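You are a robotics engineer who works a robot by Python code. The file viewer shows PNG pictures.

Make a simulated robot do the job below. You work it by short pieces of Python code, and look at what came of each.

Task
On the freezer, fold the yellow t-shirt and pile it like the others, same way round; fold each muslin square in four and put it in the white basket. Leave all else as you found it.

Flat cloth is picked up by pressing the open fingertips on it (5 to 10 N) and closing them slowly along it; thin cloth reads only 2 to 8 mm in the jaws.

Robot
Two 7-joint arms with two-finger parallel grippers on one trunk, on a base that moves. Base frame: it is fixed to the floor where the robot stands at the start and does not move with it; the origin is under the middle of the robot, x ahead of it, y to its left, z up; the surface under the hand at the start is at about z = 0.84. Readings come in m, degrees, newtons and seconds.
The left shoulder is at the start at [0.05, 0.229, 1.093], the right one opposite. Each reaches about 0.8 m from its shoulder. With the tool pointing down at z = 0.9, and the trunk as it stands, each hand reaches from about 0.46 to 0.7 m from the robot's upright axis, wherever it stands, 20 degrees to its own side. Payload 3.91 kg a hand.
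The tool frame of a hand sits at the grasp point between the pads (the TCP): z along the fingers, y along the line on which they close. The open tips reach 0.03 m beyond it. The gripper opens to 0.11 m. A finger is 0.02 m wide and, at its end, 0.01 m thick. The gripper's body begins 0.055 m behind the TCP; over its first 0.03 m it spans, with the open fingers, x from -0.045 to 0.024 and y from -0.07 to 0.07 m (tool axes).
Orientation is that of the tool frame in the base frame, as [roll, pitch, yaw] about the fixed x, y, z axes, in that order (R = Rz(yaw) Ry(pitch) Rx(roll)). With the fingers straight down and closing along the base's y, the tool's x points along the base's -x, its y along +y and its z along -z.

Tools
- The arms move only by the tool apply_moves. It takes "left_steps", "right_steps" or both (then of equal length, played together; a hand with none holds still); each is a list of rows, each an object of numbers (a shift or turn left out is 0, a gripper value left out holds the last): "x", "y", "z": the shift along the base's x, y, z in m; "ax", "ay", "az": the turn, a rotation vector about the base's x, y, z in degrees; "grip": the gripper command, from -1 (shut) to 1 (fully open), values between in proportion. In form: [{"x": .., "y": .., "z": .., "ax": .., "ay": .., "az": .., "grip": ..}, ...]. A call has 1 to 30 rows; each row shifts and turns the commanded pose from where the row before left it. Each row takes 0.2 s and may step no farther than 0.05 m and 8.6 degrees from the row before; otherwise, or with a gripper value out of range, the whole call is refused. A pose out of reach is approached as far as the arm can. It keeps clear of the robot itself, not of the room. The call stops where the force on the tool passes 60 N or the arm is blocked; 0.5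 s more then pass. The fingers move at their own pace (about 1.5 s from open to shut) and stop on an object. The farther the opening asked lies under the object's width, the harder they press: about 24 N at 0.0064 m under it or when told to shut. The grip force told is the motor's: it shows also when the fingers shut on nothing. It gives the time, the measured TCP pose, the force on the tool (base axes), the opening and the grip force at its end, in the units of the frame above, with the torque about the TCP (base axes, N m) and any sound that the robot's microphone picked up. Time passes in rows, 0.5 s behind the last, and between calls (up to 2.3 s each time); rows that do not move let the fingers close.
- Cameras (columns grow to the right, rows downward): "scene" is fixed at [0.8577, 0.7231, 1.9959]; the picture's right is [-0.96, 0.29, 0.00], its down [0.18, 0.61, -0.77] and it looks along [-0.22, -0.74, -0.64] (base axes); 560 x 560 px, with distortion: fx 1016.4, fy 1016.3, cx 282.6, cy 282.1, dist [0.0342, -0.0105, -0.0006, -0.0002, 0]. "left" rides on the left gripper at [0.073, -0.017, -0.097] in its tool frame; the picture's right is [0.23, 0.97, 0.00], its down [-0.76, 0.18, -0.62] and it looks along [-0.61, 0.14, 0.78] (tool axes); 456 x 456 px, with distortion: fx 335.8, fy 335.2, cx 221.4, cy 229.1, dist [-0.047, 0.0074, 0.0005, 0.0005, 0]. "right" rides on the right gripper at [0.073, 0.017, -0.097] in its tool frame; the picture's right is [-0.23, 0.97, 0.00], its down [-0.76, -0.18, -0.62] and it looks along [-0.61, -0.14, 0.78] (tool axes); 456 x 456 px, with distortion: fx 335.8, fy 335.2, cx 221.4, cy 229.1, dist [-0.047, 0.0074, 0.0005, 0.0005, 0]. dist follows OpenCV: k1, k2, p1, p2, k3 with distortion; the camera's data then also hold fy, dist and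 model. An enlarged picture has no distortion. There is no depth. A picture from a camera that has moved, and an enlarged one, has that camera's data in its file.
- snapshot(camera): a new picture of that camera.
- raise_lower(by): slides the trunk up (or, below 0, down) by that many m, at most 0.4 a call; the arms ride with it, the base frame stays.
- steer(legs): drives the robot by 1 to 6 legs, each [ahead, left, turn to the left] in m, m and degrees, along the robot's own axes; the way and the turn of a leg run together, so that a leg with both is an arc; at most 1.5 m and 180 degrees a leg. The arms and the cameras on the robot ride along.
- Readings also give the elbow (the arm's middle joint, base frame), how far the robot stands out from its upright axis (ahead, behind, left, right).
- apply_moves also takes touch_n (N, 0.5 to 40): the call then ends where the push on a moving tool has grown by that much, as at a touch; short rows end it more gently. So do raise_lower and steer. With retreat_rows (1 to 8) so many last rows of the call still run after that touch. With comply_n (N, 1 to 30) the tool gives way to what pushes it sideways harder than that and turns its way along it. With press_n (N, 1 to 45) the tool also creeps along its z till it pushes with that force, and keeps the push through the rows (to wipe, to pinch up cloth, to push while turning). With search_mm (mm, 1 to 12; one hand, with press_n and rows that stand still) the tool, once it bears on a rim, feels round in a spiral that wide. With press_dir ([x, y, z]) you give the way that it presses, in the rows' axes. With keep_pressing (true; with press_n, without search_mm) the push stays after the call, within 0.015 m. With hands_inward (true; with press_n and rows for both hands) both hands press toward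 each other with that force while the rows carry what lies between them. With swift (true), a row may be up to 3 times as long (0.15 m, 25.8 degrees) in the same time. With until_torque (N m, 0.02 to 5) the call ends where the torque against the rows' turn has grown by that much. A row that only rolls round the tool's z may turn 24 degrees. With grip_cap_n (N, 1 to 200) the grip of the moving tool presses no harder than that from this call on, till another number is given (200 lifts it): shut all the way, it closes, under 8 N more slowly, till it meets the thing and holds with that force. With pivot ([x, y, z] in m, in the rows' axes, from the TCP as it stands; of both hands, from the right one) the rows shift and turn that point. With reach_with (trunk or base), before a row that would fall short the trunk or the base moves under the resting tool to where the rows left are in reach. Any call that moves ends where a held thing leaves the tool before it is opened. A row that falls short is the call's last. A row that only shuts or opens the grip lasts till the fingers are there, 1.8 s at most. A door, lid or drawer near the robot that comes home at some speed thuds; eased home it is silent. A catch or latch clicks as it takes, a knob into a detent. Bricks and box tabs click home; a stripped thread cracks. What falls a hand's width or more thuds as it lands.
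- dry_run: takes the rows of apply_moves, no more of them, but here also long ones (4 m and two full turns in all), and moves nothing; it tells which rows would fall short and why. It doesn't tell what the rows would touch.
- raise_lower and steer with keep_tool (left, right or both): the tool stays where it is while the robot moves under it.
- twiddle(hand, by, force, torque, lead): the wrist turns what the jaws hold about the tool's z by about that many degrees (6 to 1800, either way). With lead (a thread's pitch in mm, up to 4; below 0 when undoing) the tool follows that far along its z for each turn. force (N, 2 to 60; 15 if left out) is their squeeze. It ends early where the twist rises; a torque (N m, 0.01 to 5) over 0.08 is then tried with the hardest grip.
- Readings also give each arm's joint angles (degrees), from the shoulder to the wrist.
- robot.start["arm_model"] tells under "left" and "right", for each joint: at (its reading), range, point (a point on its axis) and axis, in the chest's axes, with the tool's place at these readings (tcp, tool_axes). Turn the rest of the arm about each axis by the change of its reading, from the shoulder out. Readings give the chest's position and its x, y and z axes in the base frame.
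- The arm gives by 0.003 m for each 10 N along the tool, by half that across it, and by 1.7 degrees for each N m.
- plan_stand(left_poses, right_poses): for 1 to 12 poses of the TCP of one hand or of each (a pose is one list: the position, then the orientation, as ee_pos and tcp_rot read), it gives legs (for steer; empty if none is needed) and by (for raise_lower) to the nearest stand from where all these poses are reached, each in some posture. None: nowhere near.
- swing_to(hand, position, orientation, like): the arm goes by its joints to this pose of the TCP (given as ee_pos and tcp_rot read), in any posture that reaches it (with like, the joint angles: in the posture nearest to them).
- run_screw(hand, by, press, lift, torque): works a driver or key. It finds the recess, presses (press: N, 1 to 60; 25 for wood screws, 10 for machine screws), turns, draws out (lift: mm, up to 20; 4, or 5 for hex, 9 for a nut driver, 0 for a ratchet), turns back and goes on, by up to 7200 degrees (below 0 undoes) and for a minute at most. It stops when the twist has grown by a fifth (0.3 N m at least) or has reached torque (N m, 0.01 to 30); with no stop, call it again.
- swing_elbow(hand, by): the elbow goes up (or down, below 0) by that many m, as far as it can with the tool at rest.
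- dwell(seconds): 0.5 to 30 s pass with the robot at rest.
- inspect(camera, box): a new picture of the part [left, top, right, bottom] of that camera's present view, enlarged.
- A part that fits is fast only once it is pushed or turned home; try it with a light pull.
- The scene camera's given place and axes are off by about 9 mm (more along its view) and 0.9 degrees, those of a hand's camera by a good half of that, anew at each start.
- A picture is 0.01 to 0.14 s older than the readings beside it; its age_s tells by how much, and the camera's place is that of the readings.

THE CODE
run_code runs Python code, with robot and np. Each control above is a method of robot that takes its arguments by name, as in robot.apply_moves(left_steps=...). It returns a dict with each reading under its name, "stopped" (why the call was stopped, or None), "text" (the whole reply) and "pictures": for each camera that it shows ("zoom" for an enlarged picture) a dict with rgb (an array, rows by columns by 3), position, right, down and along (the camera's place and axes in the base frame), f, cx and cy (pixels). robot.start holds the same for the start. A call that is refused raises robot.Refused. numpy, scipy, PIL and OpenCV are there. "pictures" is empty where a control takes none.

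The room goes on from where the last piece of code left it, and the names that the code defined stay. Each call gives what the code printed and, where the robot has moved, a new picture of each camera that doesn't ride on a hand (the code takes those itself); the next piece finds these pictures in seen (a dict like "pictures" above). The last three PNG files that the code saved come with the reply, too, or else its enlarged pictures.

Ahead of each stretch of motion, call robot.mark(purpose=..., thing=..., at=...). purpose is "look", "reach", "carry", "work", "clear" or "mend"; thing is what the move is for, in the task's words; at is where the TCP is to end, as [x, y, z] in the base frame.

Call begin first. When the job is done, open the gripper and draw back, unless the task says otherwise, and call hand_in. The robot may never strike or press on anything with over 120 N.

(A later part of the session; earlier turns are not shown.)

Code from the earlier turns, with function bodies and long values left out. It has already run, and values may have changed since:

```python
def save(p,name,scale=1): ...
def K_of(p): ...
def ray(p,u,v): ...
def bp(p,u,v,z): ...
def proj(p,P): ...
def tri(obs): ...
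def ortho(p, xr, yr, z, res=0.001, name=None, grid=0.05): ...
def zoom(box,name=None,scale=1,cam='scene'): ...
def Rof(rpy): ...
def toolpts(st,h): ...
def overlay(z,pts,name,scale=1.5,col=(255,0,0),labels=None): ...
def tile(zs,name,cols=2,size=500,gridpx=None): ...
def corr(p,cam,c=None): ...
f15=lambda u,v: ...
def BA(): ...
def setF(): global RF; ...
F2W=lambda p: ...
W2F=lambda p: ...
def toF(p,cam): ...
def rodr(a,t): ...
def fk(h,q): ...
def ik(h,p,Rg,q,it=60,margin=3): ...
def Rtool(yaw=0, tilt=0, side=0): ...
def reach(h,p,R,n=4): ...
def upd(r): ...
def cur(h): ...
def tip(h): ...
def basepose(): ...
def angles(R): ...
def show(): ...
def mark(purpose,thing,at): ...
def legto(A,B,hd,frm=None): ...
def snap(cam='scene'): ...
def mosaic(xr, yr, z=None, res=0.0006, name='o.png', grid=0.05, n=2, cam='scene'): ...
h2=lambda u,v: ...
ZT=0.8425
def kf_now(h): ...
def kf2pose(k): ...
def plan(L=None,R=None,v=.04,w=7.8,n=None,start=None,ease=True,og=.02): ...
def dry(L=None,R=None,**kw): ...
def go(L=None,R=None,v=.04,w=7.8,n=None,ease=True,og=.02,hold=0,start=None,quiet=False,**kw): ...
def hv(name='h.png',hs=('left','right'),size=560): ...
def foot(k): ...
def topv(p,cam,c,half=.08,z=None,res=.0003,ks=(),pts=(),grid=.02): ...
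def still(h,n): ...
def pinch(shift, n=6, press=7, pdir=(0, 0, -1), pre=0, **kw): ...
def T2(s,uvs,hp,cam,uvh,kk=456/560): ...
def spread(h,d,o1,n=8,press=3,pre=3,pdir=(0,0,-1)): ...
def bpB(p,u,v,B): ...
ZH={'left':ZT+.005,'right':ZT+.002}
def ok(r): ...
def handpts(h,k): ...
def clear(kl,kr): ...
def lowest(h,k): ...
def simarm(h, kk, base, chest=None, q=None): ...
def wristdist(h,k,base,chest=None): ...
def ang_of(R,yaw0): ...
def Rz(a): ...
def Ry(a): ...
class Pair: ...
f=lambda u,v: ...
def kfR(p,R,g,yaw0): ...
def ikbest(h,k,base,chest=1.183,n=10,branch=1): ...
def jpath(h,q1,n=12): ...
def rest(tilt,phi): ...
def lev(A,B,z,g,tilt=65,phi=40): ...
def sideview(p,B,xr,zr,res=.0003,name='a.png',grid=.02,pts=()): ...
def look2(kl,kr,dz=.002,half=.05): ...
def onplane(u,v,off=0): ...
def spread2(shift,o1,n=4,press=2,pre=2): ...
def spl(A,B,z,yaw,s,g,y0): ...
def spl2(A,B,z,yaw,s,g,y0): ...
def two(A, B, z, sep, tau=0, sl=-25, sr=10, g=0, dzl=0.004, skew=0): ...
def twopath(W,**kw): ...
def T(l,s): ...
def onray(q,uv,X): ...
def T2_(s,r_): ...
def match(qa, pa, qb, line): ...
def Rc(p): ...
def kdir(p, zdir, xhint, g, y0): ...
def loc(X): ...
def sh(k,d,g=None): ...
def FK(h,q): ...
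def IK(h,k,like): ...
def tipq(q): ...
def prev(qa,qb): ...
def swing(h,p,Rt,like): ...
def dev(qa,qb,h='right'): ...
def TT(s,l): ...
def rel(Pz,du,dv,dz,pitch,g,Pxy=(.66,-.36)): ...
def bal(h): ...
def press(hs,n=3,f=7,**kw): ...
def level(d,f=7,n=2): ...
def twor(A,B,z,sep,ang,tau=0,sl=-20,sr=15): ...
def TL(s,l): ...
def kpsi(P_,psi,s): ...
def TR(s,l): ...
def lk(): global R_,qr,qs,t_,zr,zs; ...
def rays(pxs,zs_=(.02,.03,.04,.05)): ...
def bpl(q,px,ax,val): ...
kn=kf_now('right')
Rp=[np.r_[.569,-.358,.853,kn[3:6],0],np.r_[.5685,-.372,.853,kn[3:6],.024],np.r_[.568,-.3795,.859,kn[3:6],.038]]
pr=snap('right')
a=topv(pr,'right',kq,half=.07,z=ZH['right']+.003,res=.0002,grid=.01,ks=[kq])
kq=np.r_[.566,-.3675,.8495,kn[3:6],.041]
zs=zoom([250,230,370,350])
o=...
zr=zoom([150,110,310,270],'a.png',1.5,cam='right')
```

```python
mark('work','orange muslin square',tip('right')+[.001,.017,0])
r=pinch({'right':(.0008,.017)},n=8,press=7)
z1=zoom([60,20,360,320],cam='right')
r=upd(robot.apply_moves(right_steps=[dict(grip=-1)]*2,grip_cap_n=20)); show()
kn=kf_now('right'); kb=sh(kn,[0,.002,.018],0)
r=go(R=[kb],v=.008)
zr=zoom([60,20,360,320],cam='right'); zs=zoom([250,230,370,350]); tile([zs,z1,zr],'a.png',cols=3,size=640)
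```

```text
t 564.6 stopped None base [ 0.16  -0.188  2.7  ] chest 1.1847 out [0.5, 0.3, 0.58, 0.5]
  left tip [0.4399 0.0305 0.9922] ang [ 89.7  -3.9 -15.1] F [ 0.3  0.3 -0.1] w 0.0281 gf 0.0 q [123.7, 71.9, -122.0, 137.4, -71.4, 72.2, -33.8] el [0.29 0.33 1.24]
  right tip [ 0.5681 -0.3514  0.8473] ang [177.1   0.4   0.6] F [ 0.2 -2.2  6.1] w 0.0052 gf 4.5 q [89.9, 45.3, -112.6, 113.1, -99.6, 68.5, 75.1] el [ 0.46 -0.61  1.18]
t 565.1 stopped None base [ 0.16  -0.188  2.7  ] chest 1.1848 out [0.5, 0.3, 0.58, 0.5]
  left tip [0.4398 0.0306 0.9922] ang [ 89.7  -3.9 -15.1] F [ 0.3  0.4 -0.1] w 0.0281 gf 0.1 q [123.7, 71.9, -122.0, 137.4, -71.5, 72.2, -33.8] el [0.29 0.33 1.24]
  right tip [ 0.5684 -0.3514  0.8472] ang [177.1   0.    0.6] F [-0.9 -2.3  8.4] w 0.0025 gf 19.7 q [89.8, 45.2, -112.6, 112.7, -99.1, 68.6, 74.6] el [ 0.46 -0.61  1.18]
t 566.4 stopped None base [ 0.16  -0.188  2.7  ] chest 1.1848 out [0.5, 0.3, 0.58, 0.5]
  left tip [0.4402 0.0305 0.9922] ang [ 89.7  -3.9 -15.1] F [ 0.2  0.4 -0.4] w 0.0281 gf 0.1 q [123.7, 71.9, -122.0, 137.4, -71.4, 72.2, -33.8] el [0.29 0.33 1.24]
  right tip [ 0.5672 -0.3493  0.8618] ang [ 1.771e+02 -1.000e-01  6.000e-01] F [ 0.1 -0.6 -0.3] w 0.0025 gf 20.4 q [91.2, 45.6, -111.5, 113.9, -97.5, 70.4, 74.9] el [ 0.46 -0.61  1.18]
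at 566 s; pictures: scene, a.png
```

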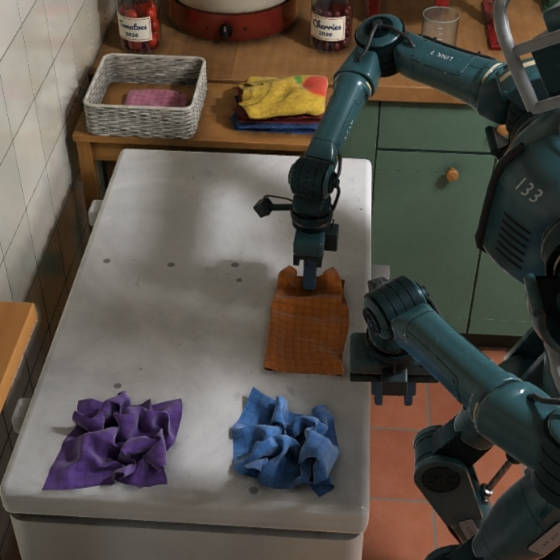

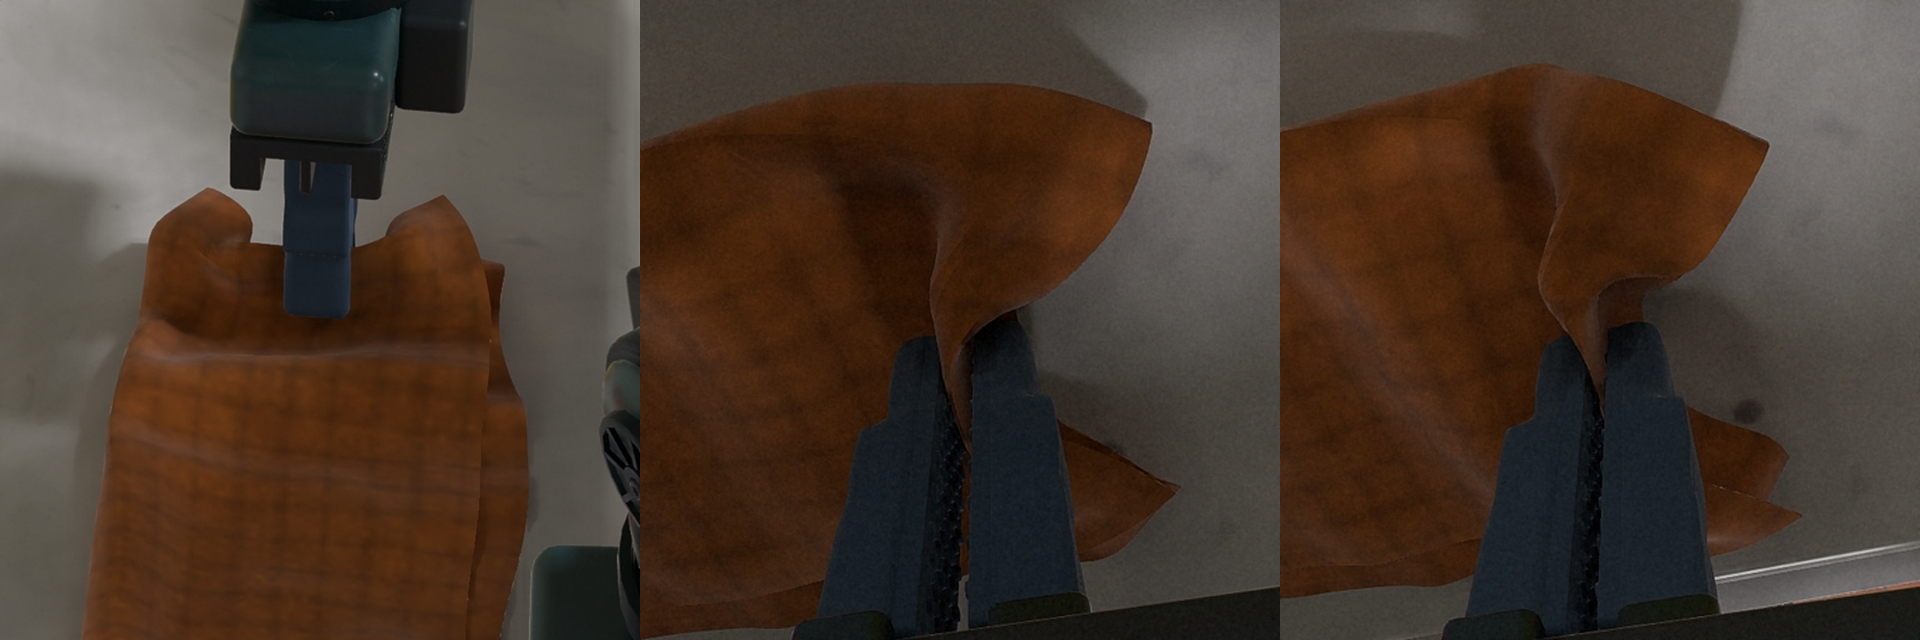

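```python
Rp1=[[.567,-.352,ZT+.05,-182,0,-6,0],[.567,-.342,ZT+.082,-180,0,-20,0]]
Rp2=[[.567,-.305,ZT+.078,-180,0,-34,0],[.567,-.27,ZT+.055,-180,0,-45,0],[.567,-.245,ZT+.026,-180,0,-50,0]]
print(kf2pose(Rp2[-1])[1].round(2), lowest('right',Rp2[-1])-ZT, clear(kf_now('left'),Rp2[-1]))
a_,ra=handpts('right',Rp2[-1]); i=np.argsort(a_[:,2]-ra)[:12]; print(np.c_[a_[i]-[0,0,ZT],ra[i]].round(3))
r=dry(R=Rp1+Rp2)
```

```text
[[ 1.    0.    0.  ]
 [ 0.   -0.64 -0.77]
 [-0.    0.77 -0.64]] 0.027013835805027364 0.0786711160338322
[[ 0.567 -0.233  0.028  0.011]
 [ 0.567 -0.223  0.037  0.011]
 [ 0.567 -0.241  0.037  0.011]
 [ 0.522 -0.135  0.027  0.   ]
 [ 0.591 -0.135  0.027  0.   ]
 [ 0.557 -0.135  0.027  0.   ]
 [ 0.567 -0.212  0.046  0.011]
 [ 0.567 -0.23   0.046  0.011]
 [ 0.591 -0.148  0.042  0.   ]
 [ 0.522 -0.148  0.042  0.   ]
 [ 0.557 -0.148  0.042  0.   ]
 [ 0.567 -0.201  0.055  0.011]]
N 8 every row is in reach
at 566 s; pictures: scene
```

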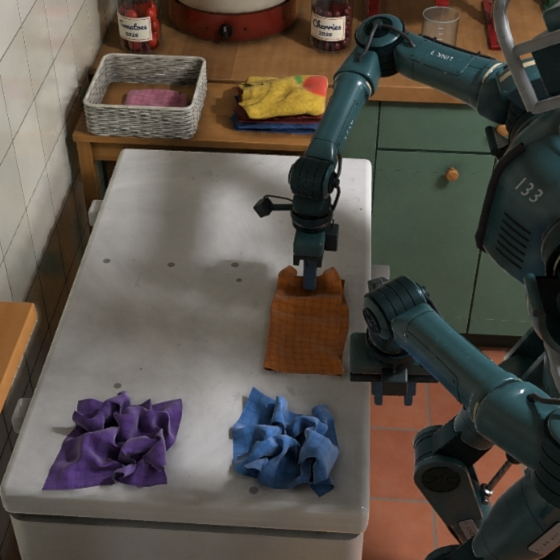

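```python
mark('work','orange muslin square',Rp2[-1][:3])
r=go(R=Rp1,v=.016,w=5)
zs=zoom([235,220,385,370]); tile([zs,snap('right'),snap('left')],'a.png',cols=3,size=640)
```

```text
t 568.0 stopped None base [ 0.16  -0.188  2.7  ] chest 1.1848 out [0.5, 0.3, 0.58, 0.44]
  left tip [0.4402 0.0304 0.9921] ang [ 89.7  -3.9 -15.1] F [-0.   0.3 -0.3] w 0.0281 gf 0.1 q [123.7, 71.9, -122.0, 137.4, -71.4, 72.2, -33.8] el [0.29 0.33 1.24]
  right tip [ 0.567  -0.3418  0.9242] ang [-179.8    0.2  -19.9] F [ 0.  -0.4 -0.6] w 0.0025 gf 19.5 q [99.4, 30.6, -111.1, 110.9, -91.2, 91.7, 81.4] el [ 0.5  -0.55  1.22]
at 568 s; pictures: scene, a.png
```

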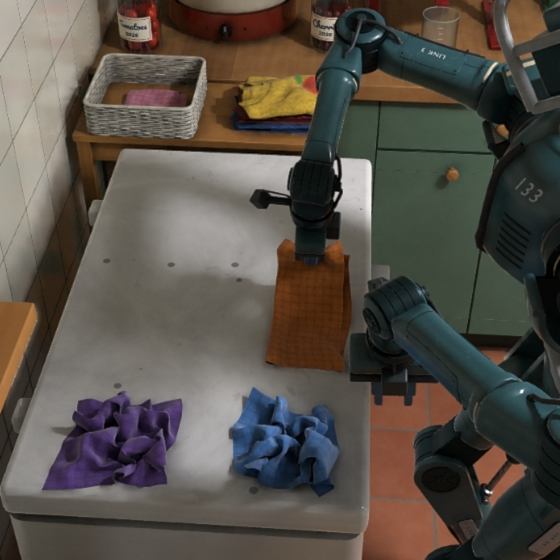

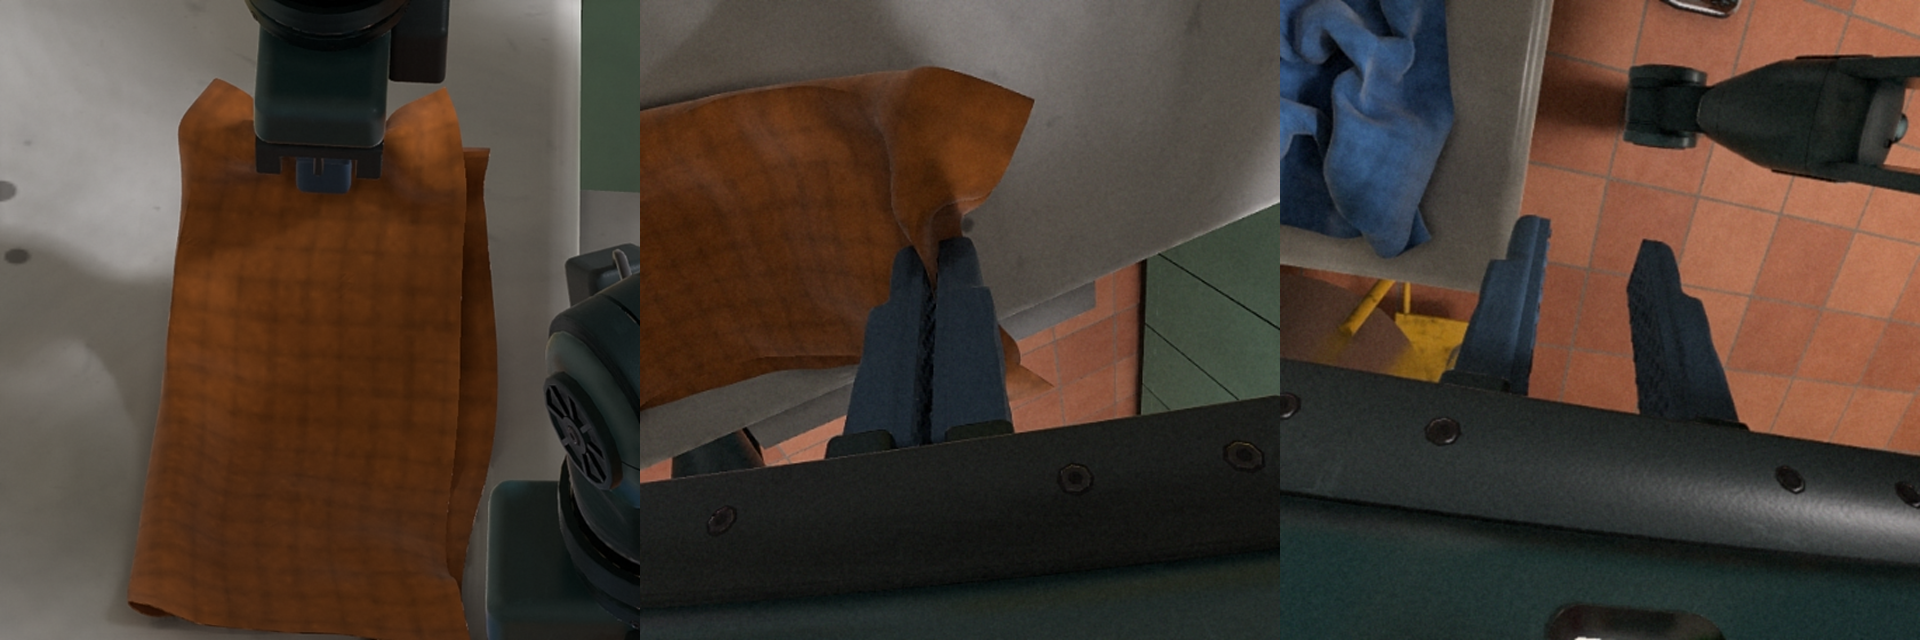

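```python
zs=zoom([230,225,390,385]); qs=toF(zs,'scene'); pr=snap('right'); qr=toF(pr,'right')
tile([zs,pr],'a.png',size=800)
q,im=mosaic((.47,.67),(-.30,-.10),z=ZT+.003,res=.0004,name='o.png',grid=.02)
```

```text
at 568 s; pictures: a.png, o.png
```

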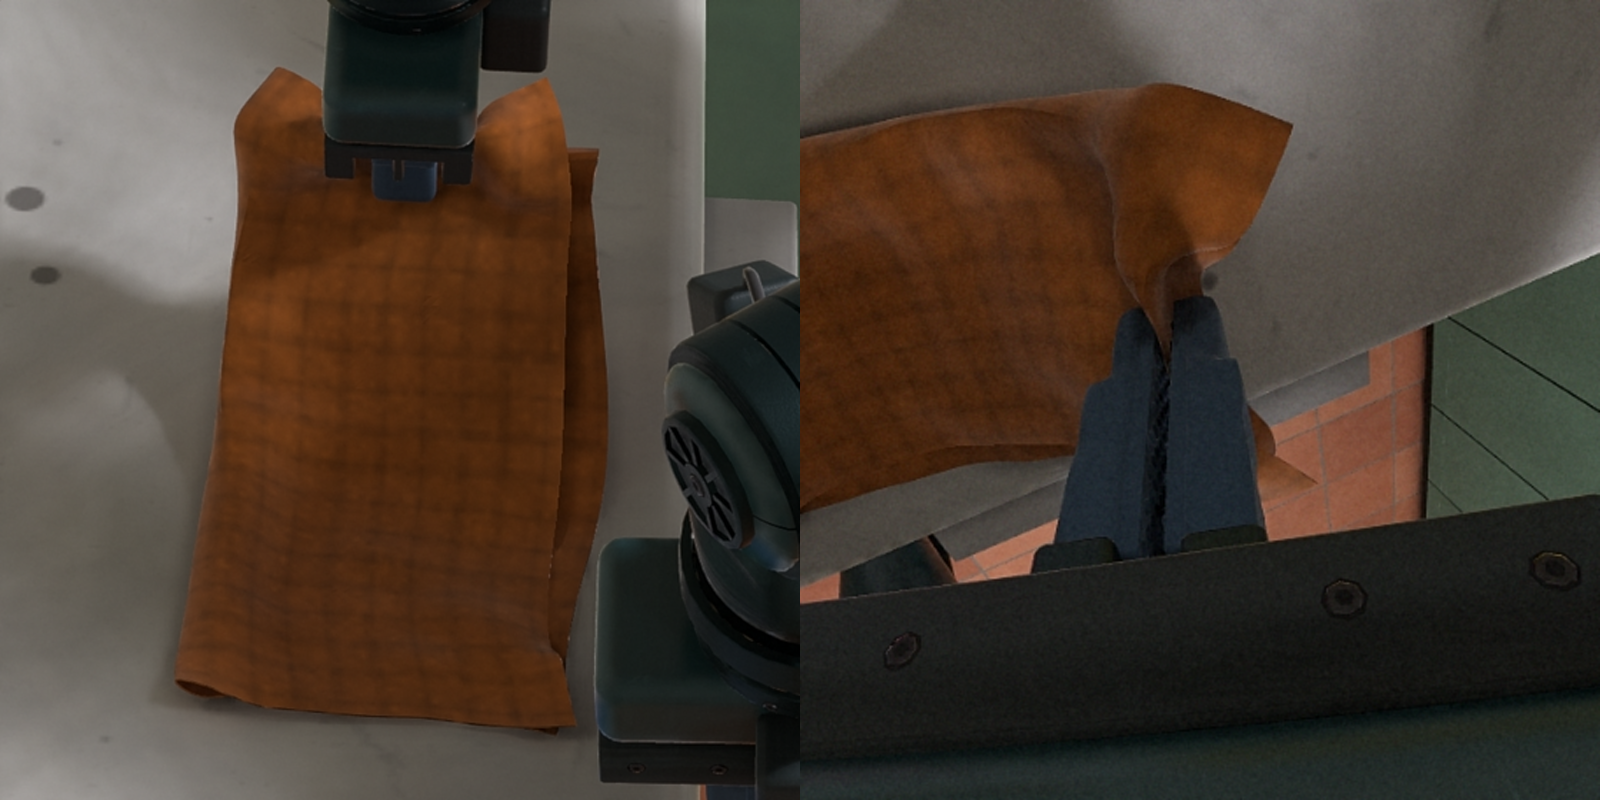

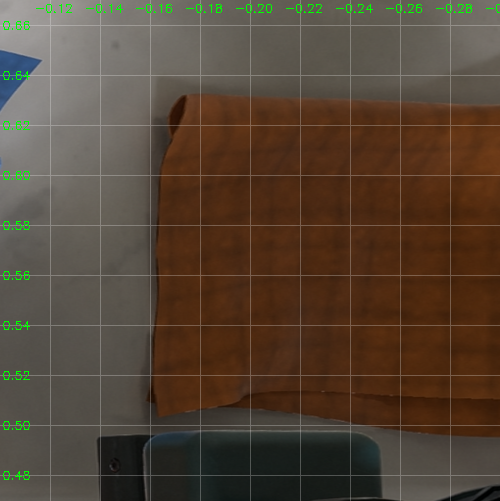

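```python
def cr(q,px): 
    u,v=(px[0]-800)*.57,px[1]*.57
    return (u,v)
print(qr['position'])
for px in [(802,512),(880,482),(950,462),(1010,458),(1075,456)]:
    print(px,np.round(bpl(qr,cr(qr,px),0,.503)-[0,0,ZT],3))
# epipolar crossing of the far edge seen by both cameras
es=np.array([(177,682),(192,590),(205,490),(220,400),(230,300),(238,200)])*.7
er=np.array([(802,137),(850,127),(900,117),(1000,104),(1080,93),(1150,83)]); er=np.c_[(er[:,0]-800)*.57,er[:,1]*.57]
ti=np.linspace(0,len(er)-1,200); erf=np.c_[np.interp(ti,range(len(er)),er[:,0]),np.interp(ti,range(len(er)),er[:,1])]
for s in es:
    b=min(((tri([(qs,s[0],s[1]),(qr,e[0],e[1])])) for e in erf),key=lambda t:max(t[1])); print(np.round(b[0]-[0,0,ZT],3),np.round(b[1],4))
```

```text
[ 0.64373439 -0.31799271  1.05122315]
(802, 512) [ 0.503 -0.193 -0.002]
(880, 482) [ 0.503 -0.224 -0.001]
(950, 462) [ 0.503 -0.253  0.004]
(1010, 458) [ 0.503 -0.277  0.017]
(1075, 456) [ 0.503 -0.302  0.031]
[ 0.629 -0.248 -0.07 ] [0.008 0.008]
[ 0.628 -0.257 -0.036] [0.0044 0.0044]
[ 0.628 -0.267  0.001] [0.0011 0.0011]
[ 0.626 -0.292  0.019] [0. 0.]
[ 0.625 -0.317  0.042] [0. 0.]
[ 0.624 -0.341  0.066] [0. 0.]
at 568 s; pictures: none, as the robot has not moved
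```

```python
r=go(R=[[.567,-.300,ZT+.080,-180,0,-33,0]],v=.012,w=5)
def vw(box=(230,225,390,385)):
    global zs,qs,pr,qr
    zs=zoom(box); qs=toF(zs,'scene'); pr=snap('right'); qr=toF(pr,'right')
    tile([zs,pr],'a.png',size=800)
vw()
```

```text
t 569.4 stopped None base [ 0.16  -0.188  2.7  ] chest 1.1843 out [0.5, 0.3, 0.58, 0.34]
  left tip [0.4402 0.0306 0.992 ] ang [ 89.7  -3.9 -15.1] F [ 0.   0.4 -0.3] w 0.0281 gf 0.0 q [123.8, 71.9, -122.0, 137.4, -71.4, 72.3, -33.8] el [0.29 0.33 1.24]
  right tip [ 0.5675 -0.2996  0.923 ] ang [-179.9    0.3  -32.7] F [-0.3 -0.6 -0.6] w 0.0025 gf 19.3 q [98.4, 13.4, -113.5, 99.6, -87.4, 100.1, 86.3] el [ 0.53 -0.46  1.22]
at 569 s; pictures: scene, a.png
```

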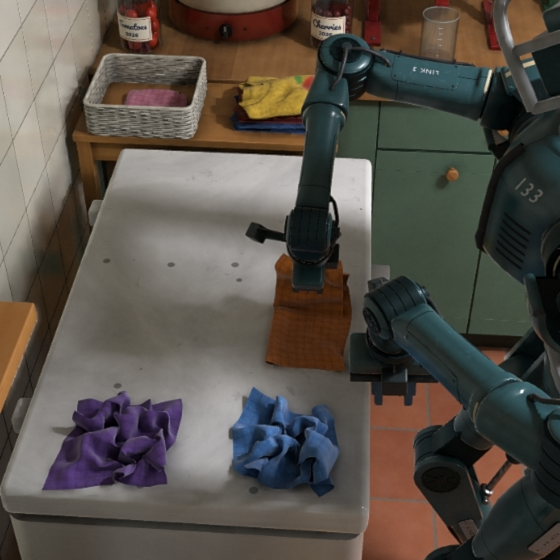

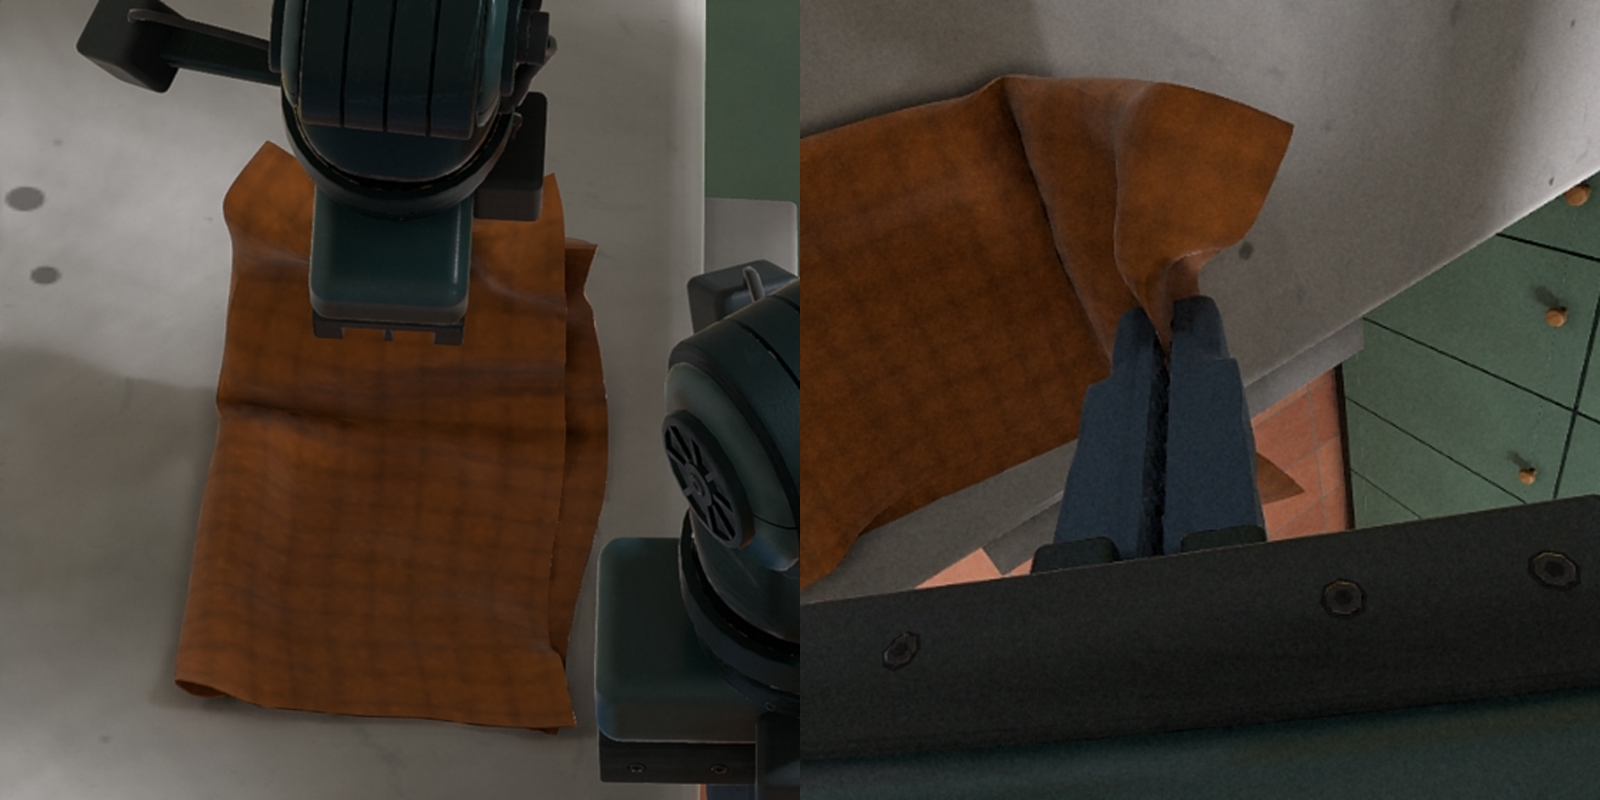

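```python
K,e=TR((220,405),(1003,80)); print(K-[0,0,ZT],e)
E,e=TR((268,142),(1293,125)); print('far ear',E-[0,0,ZT],e)
print([ (np.round(j['range'],0).tolist()) for j in robot.start['arm_model']['right']['joints']] if 'joints' in robot.start['arm_model']['right'] else robot.start['arm_model']['right'])
Rp2=[[.567,-.262,ZT+.070,-180,0,-42,0],[.567,-.232,ZT+.048,-180,0,-48,0]]
kfin=[.567,-.213,ZT+.026,-180,0,-50,0]
r=dry(R=Rp2+[kfin]); print(clear(kf_now('left'),kfin))
```

```text
[ 0.62679064 -0.30057886  0.0090135 ] 4.084040696559047e-05
far ear [ 0.6129376  -0.32548507  0.10399806] 2.1612848536653965e-05
{'at': [163.97, 88.12, -137.2, 124.97, -72.33, 110.26, -141.21], 'range': [[-66.0, 170.0], [-23.0, 147.0], [-147.0, 147.0], [2.0, 144.0], [-164.0, 164.0], [-115.0, 115.0], [-172.0, 172.0]], 'point': [[0.05, -0.1646, 0.0], [0.05, -0.229, 0.0], [0.0508, -0.3219, 0.0029], [0.0707, -0.5384, 0.0188], [0.1508, -0.4978, 0.0581], [0.299, -0.3772, 0.1297], [0.2992, -0.377, 0.0747]], 'axis': [[0.0, -1.0, 0.0], [0.9611, 0.0, -0.2762], [0.0091, -0.9995, 0.0316], [-0.4504, 0.0241, 0.8925], [0.7264, 0.5911, 0.3506], [-0.6313, 0.7755, 0.0005], [0.0034, 0.0033, -1.0]], 'slides': [False, False, False, False, False, False, False], 'tcp': [0.2996, -0.3765, -0.0603], 'tool_axes': [[-1.0, -0.0062, -0.0034], [-0.0062, 1.0, 0.0033], [0.0034, 0.0033, -1.0]]}
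N 4 every row is in reach
0.055479023612408494
at 569 s; pictures: scene
```

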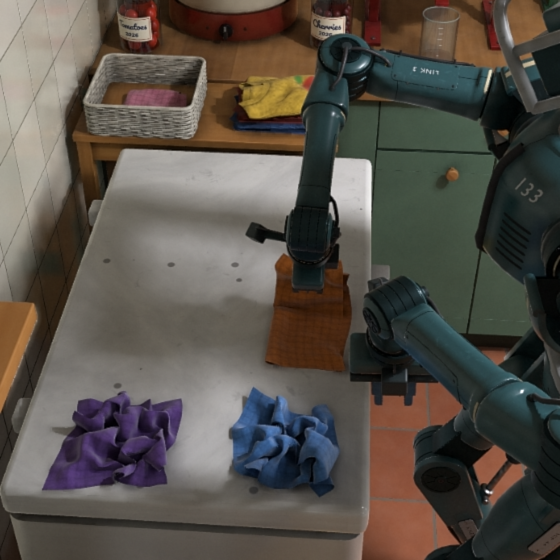

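```python
Rp2=[[.567,-.262,ZT+.076,-180,0,-42,0],[.567,-.232,ZT+.055,-180,0,-48,0],[.567,-.218,ZT+.036,-180,0,-50,0]]
r=go(R=Rp2,v=.013,w=4)
vw()
```

```text
t 571.8 stopped None base [ 0.16  -0.188  2.7  ] chest 1.1847 out [0.51, 0.3, 0.58, 0.3]
  left tip [0.4401 0.0306 0.992 ] ang [ 89.7  -3.9 -15.1] F [-0.   0.3 -0.1] w 0.0281 gf 0.1 q [123.4, 72.0, -121.7, 137.4, -71.5, 72.3, -33.7] el [0.29 0.33 1.24]
  right tip [ 0.5669 -0.2181  0.8782] ang [ 1.798e+02 -1.000e-01 -5.010e+01] F [-0.  -0.4 -0.3] w 0.0025 gf 19.6 q [90.0, -16.2, -125.0, 67.1, -81.5, 107.8, 82.7] el [ 0.51 -0.3   1.17]
at 572 s; pictures: scene, a.png
```

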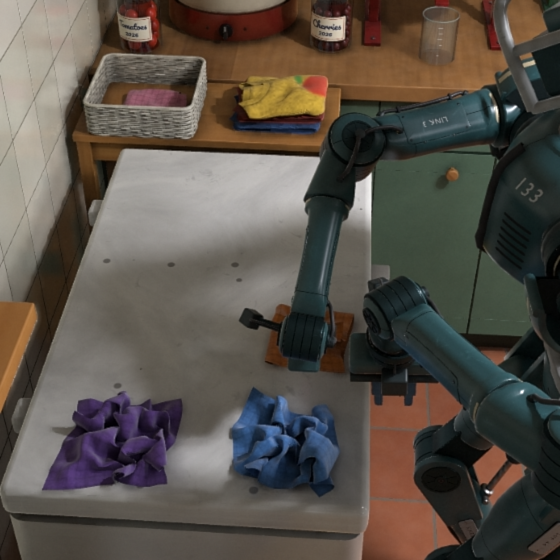

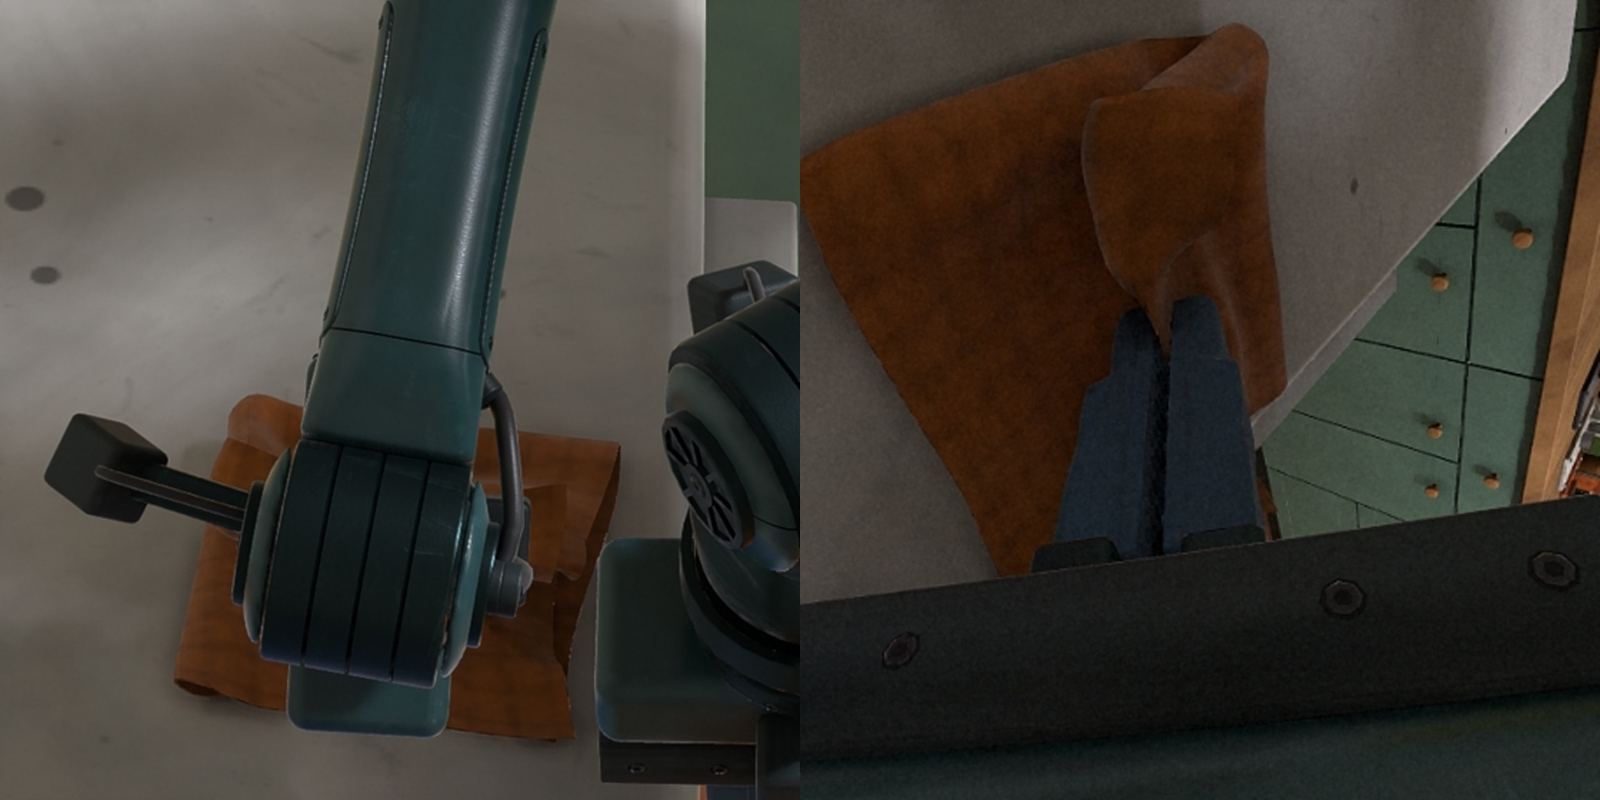

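```python
for px,z in(((250,398),.02),((618,445),.012),((177,682),.006),((574,738),.003)):
    print(px,np.round(bpl(qs,(px[0]*.7,px[1]*.7),2,ZT+z)-[0,0,ZT],3))
X,e=TR((250,397),(1240,27)); print(X-[0,0,ZT],e)
X,e=TR((226,440),(1240,92)); print('ear',X-[0,0,ZT],e)
kfin=np.array([.567,-.207,ZT+.024,-180,0,-50,0]); R_=kf2pose(kfin)[1]
ko=sh(kfin,R_[:,1]*.017,.034); kw_=sh(ko,[0,.028,.008],.036)
print(lowest('right',kfin)-ZT,lowest('right',ko)-ZT,lowest('right',kw_)-ZT,clear(kf_now('left'),kw_))
r=dry(R=[kfin,ko,kw_,[.567,-.185,ZT+.085,-180,0,-35,.04]])
```

```text
(250, 398) [ 0.616 -0.293  0.02 ]
(618, 445) [ 0.492 -0.287  0.012]
(177, 682) [ 0.631 -0.17   0.006]
(574, 738) [ 0.504 -0.157  0.003]
[ 0.61756018 -0.32463078 -0.00939611] 0.0005829005533255843
ear [ 0.62026864 -0.23004659  0.05945119] 0.0009767518118807543
0.025013835805027362 0.03803659133805004 0.04603659133805005 0.030220680424326275
N 6 every row is in reach
at 572 s; pictures: scene
```

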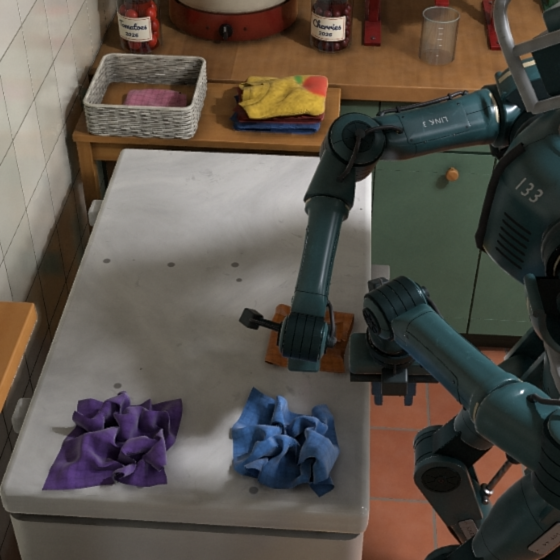

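```python
r=go(R=[kfin],v=.008,quiet=True)
mark('clear','orange muslin square',ko[:3])
r=go(R=[ko],og=.007,hold=2)
vw()
```

```text
t 574.7 stopped None base [ 0.16  -0.188  2.7  ] chest 1.1846 out [0.51, 0.3, 0.58, 0.3]
  left tip [0.4402 0.0305 0.992 ] ang [ 89.7  -3.9 -15.1] F [ 0.   0.4 -0.2] w 0.0281 gf 0.2 q [123.4, 72.0, -121.7, 137.4, -71.5, 72.3, -33.8] el [0.29 0.33 1.24]
  right tip [ 0.5675 -0.2182  0.8802] ang [ 1.799e+02 -1.000e-01 -5.000e+01] F [ 0.  -0.4 -0.2] w 0.0338 gf 0.0 q [90.3, -16.1, -124.8, 67.2, -81.4, 107.9, 82.4] el [ 0.51 -0.3   1.18]
at 575 s; pictures: scene, a.png
```

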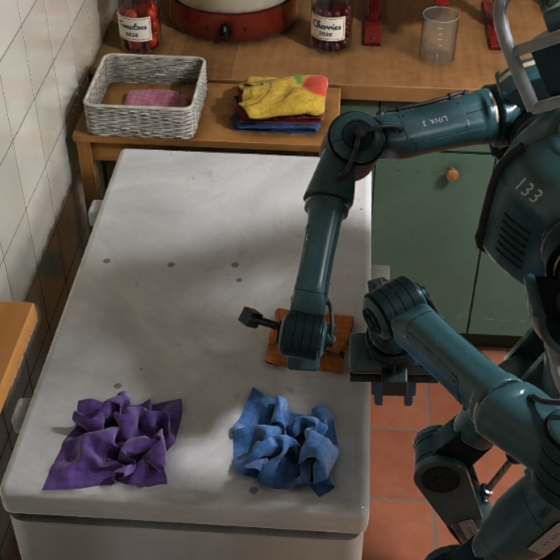

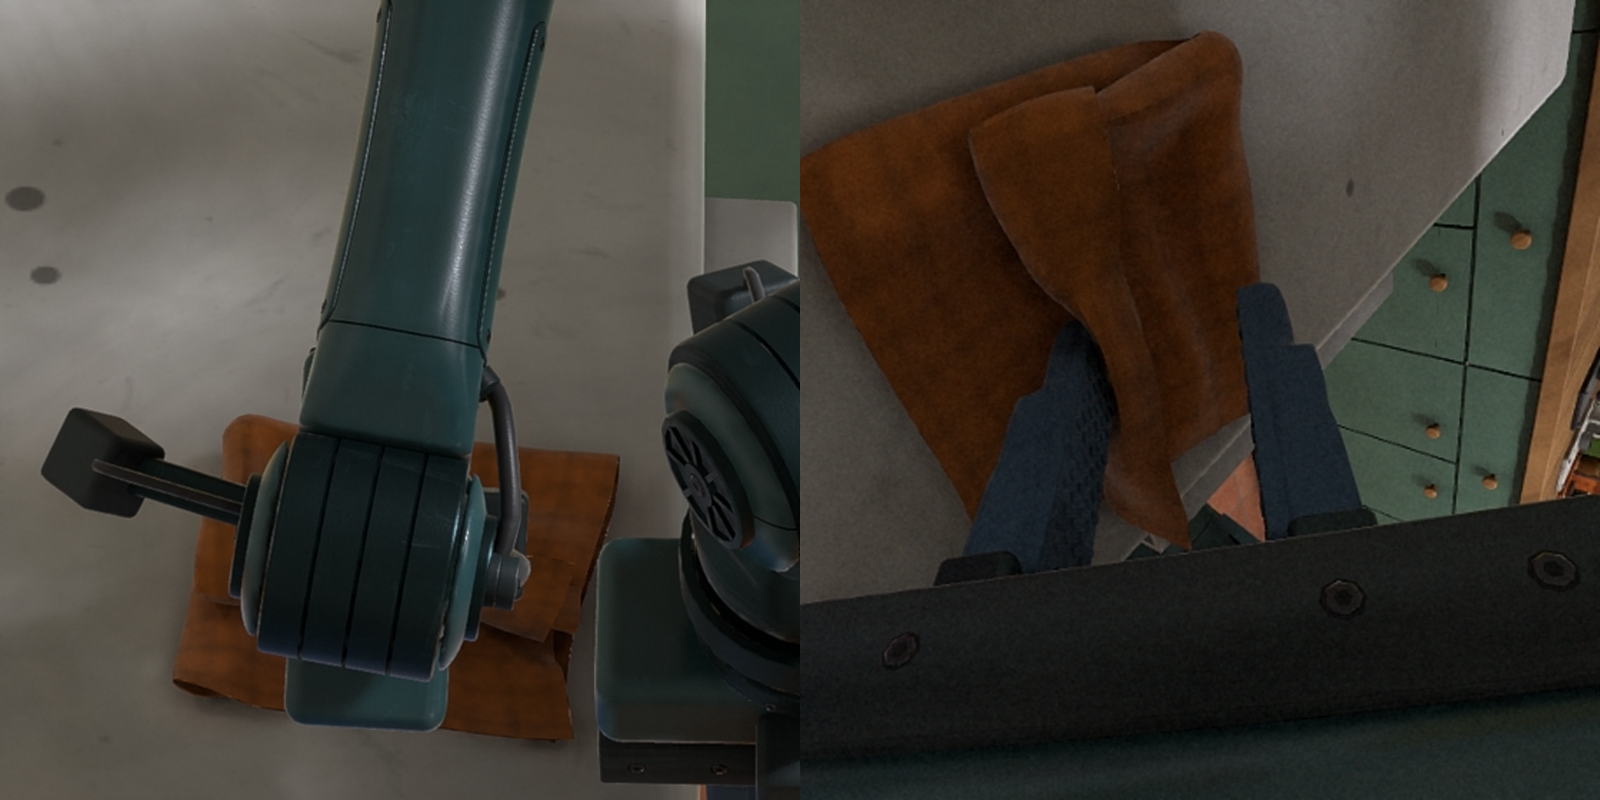

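```python
X,e=TR((573,562),(1190,548)); print('near ear',X-[0,0,ZT],e)
Rp=[sh(ko,[0,.02,.001],.036),[.567,-.192,ZT+.058,-180,0,-38,.04],[.567,-.205,ZT+.07,-180,0,-12,.045],[.567,-.222,ZT+.06,-180,0,12,.05]]
r=dry(R=Rp,v=.015)
mark('mend','orange muslin square',Rp[-1][:3])
r=go(R=Rp,v=.015)
vw((240,270,370,400))
```

```text
near ear [ 0.50672745 -0.19745387  0.04205379] 0.00013938579370498139
N 11 every row is in reach
t 577.3 stopped None base [ 0.16  -0.188  2.7  ] chest 1.1847 out [0.5, 0.3, 0.58, 0.44]
  left tip [0.4402 0.0305 0.992 ] ang [ 89.7  -3.9 -15.1] F [-0.1  0.5  0. ] w 0.0281 gf 0.0 q [123.4, 72.0, -121.7, 137.4, -71.5, 72.3, -33.8] el [0.29 0.33 1.24]
  right tip [ 0.5667 -0.2218  0.9029] ang [180.    0.3  12.2] F [ 0.3 -0.4 -0.4] w 0.0493 gf 0.1 q [92.8, 32.0, -105.9, 110.6, -91.1, 63.6, 80.7] el [ 0.5  -0.55  1.19]
at 577 s; pictures: scene, a.png
```

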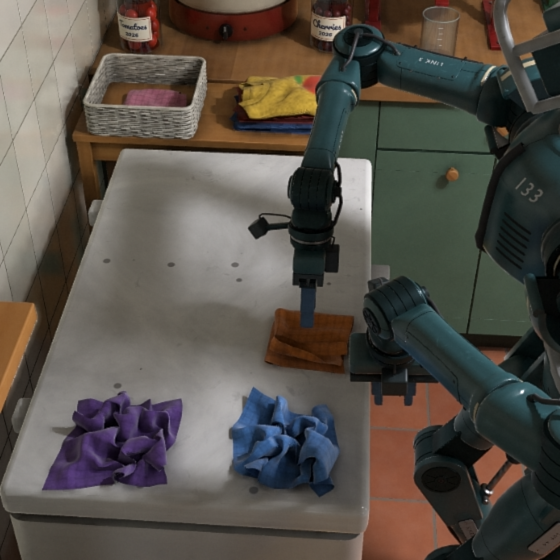

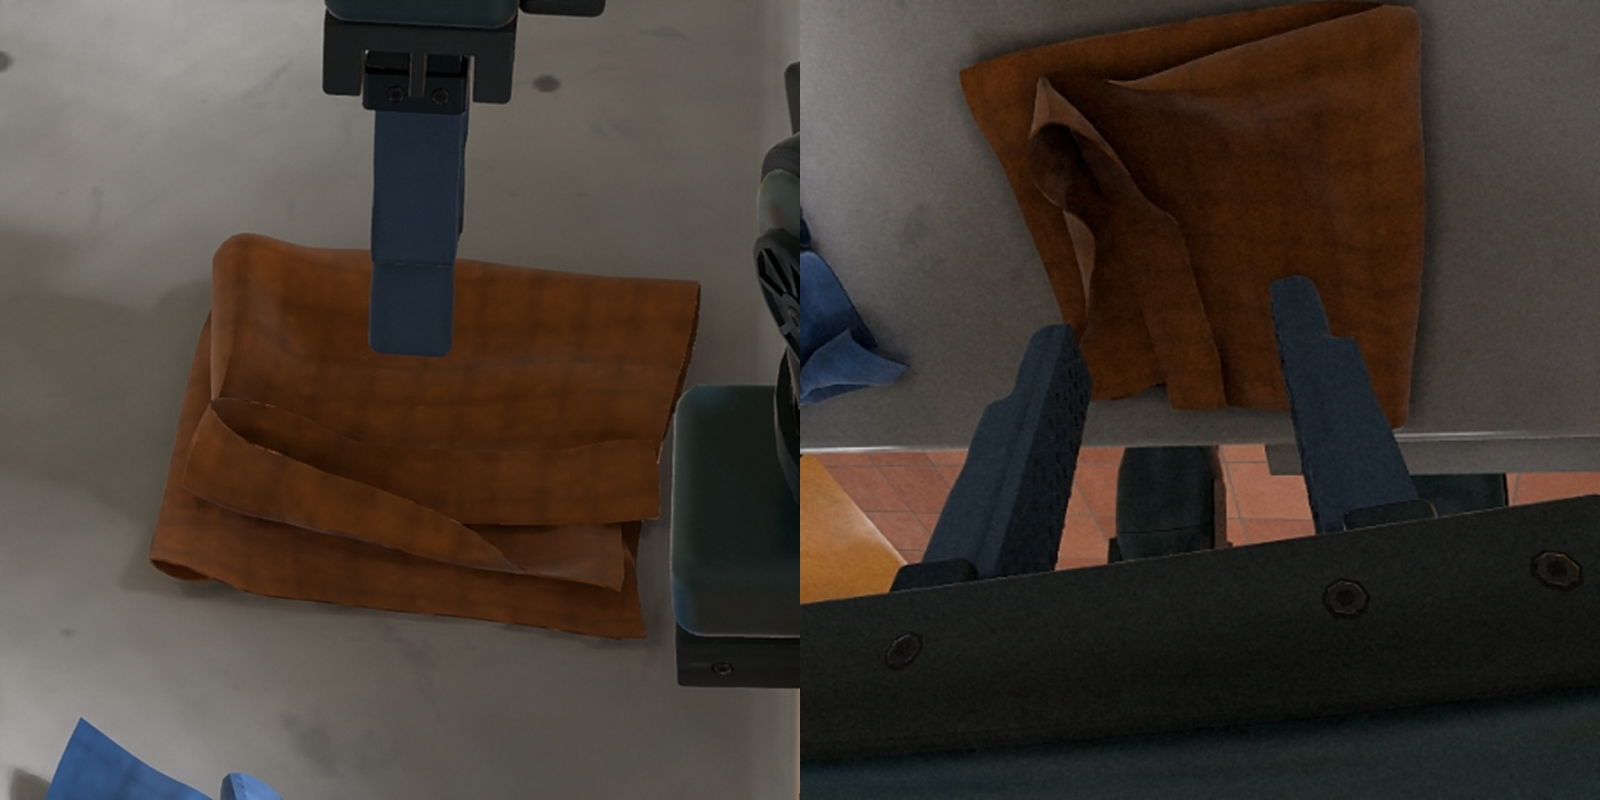

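```python
for nm,s,r_ in (('loop tip',(212,402),(1033,125)),('fold far',(183,490),(1043,77)),('hem mid',(350,445),(1175,218)),('hem near',(657,440),(1226,405)),('fold near',(658,518),(1172,408)),('inner hem',(275,450),(1062,205)),('low far corner',(152,562),(961,72)),('2nd fold near',(699,283),(1406,425))):
    X,e=TR(s,r_); print(nm,np.round(X-[0,0,ZT],4),round(e,4))
zr=zoom([100,20,270,190],cam='right'); z2=zoom([258,320,318,380]); tile([z2,zr],'b.png',size=800)
```

```text
loop tip [ 0.6187 -0.1939  0.0415] 0.0002
fold far [ 0.6252 -0.1877  0.0155] 0.0
hem mid [ 0.5793 -0.2133  0.0124] 0.002
hem near [ 0.5047 -0.2151  0.0134] 0.0016
fold near [ 0.5016 -0.1918  0.0101] 0.0002
inner hem [ 0.5956 -0.1891  0.0328] 0.0031
low far corner [ 0.6313 -0.1627  0.0134] 0.0
2nd fold near [ 0.4923 -0.2795  0.0139] 0.0002
at 577 s; pictures: b.png
```

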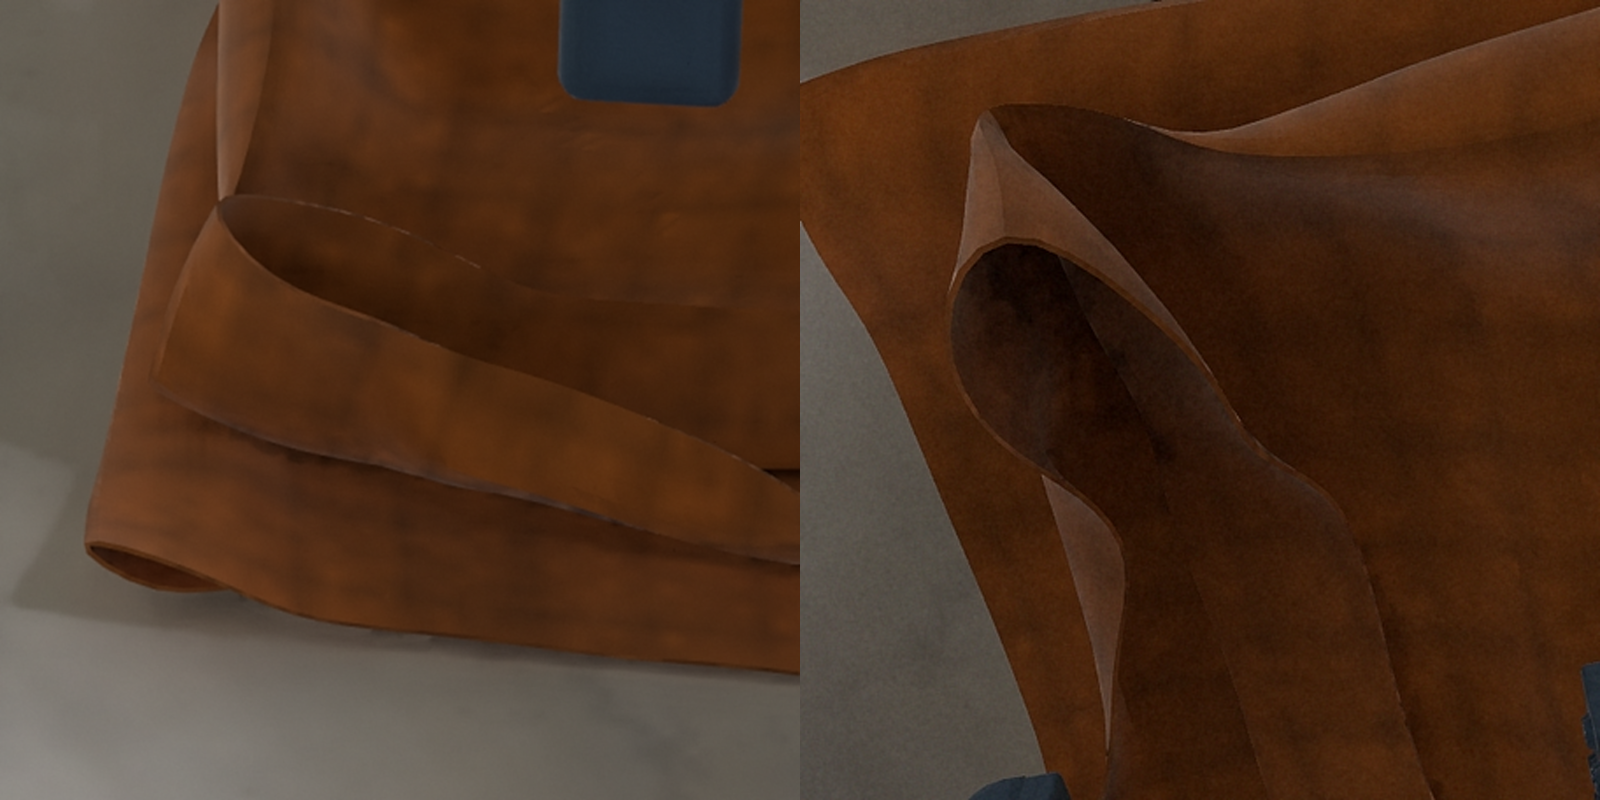

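```python
def padk(p,side,g,yaw=-180,tilt=0,sg=1):
    k=np.array([p[0],p[1],ZT+p[2],yaw,tilt,side,g],float); y=kf2pose(k)[1][:,1]; k[:3]-=sg*y*g/2; return k
Rp=[padk((.605,-.229,.052),12,.052),padk((.610,-.220,.030),12,.05),padk((.610,-.19,.033),10,.044),padk((.610,-.168,.024),6,.036),padk((.608,-.160,.015),4,.034)]
print(np.round(Rp,3))
mark('mend','orange muslin square',Rp[-1][:3])
r=go(R=Rp,v=.011,hold=1)
vw((240,270,370,400))
```

```text
[[ 6.05e-01 -2.04e-01  9.00e-01 -1.80e+02  0.00e+00  1.20e+01  5.20e-02]
 [ 6.10e-01 -1.96e-01  8.78e-01 -1.80e+02  0.00e+00  1.20e+01  5.00e-02]
 [ 6.10e-01 -1.68e-01  8.79e-01 -1.80e+02  0.00e+00  1.00e+01  4.40e-02]
 [ 6.10e-01 -1.50e-01  8.68e-01 -1.80e+02  0.00e+00  6.00e+00  3.60e-02]
 [ 6.08e-01 -1.43e-01  8.59e-01 -1.80e+02  0.00e+00  4.00e+00  3.40e-02]]
t 580.2 stopped None base [ 0.16  -0.188  2.7  ] chest 1.187 out [0.55, 0.3, 0.58, 0.32]
  left tip [0.4402 0.0305 0.9921] ang [ 89.7  -3.9 -15.1] F [ 0.2  0.3 -0.2] w 0.0281 gf 0.1 q [123.1, 72.0, -121.9, 137.4, -71.9, 72.0, -33.7] el [0.29 0.33 1.24]
  right tip [ 0.6086 -0.1427  0.8585] ang [-1.799e+02 -1.000e-01  4.000e+00] F [ 0.3 -0.4 -0.3] w 0.034 gf 0.0 q [88.0, 9.2, -107.5, 84.6, -89.3, 68.1, 77.9] el [ 0.53 -0.43  1.17]
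at 580 s; pictures: scene, a.png
```

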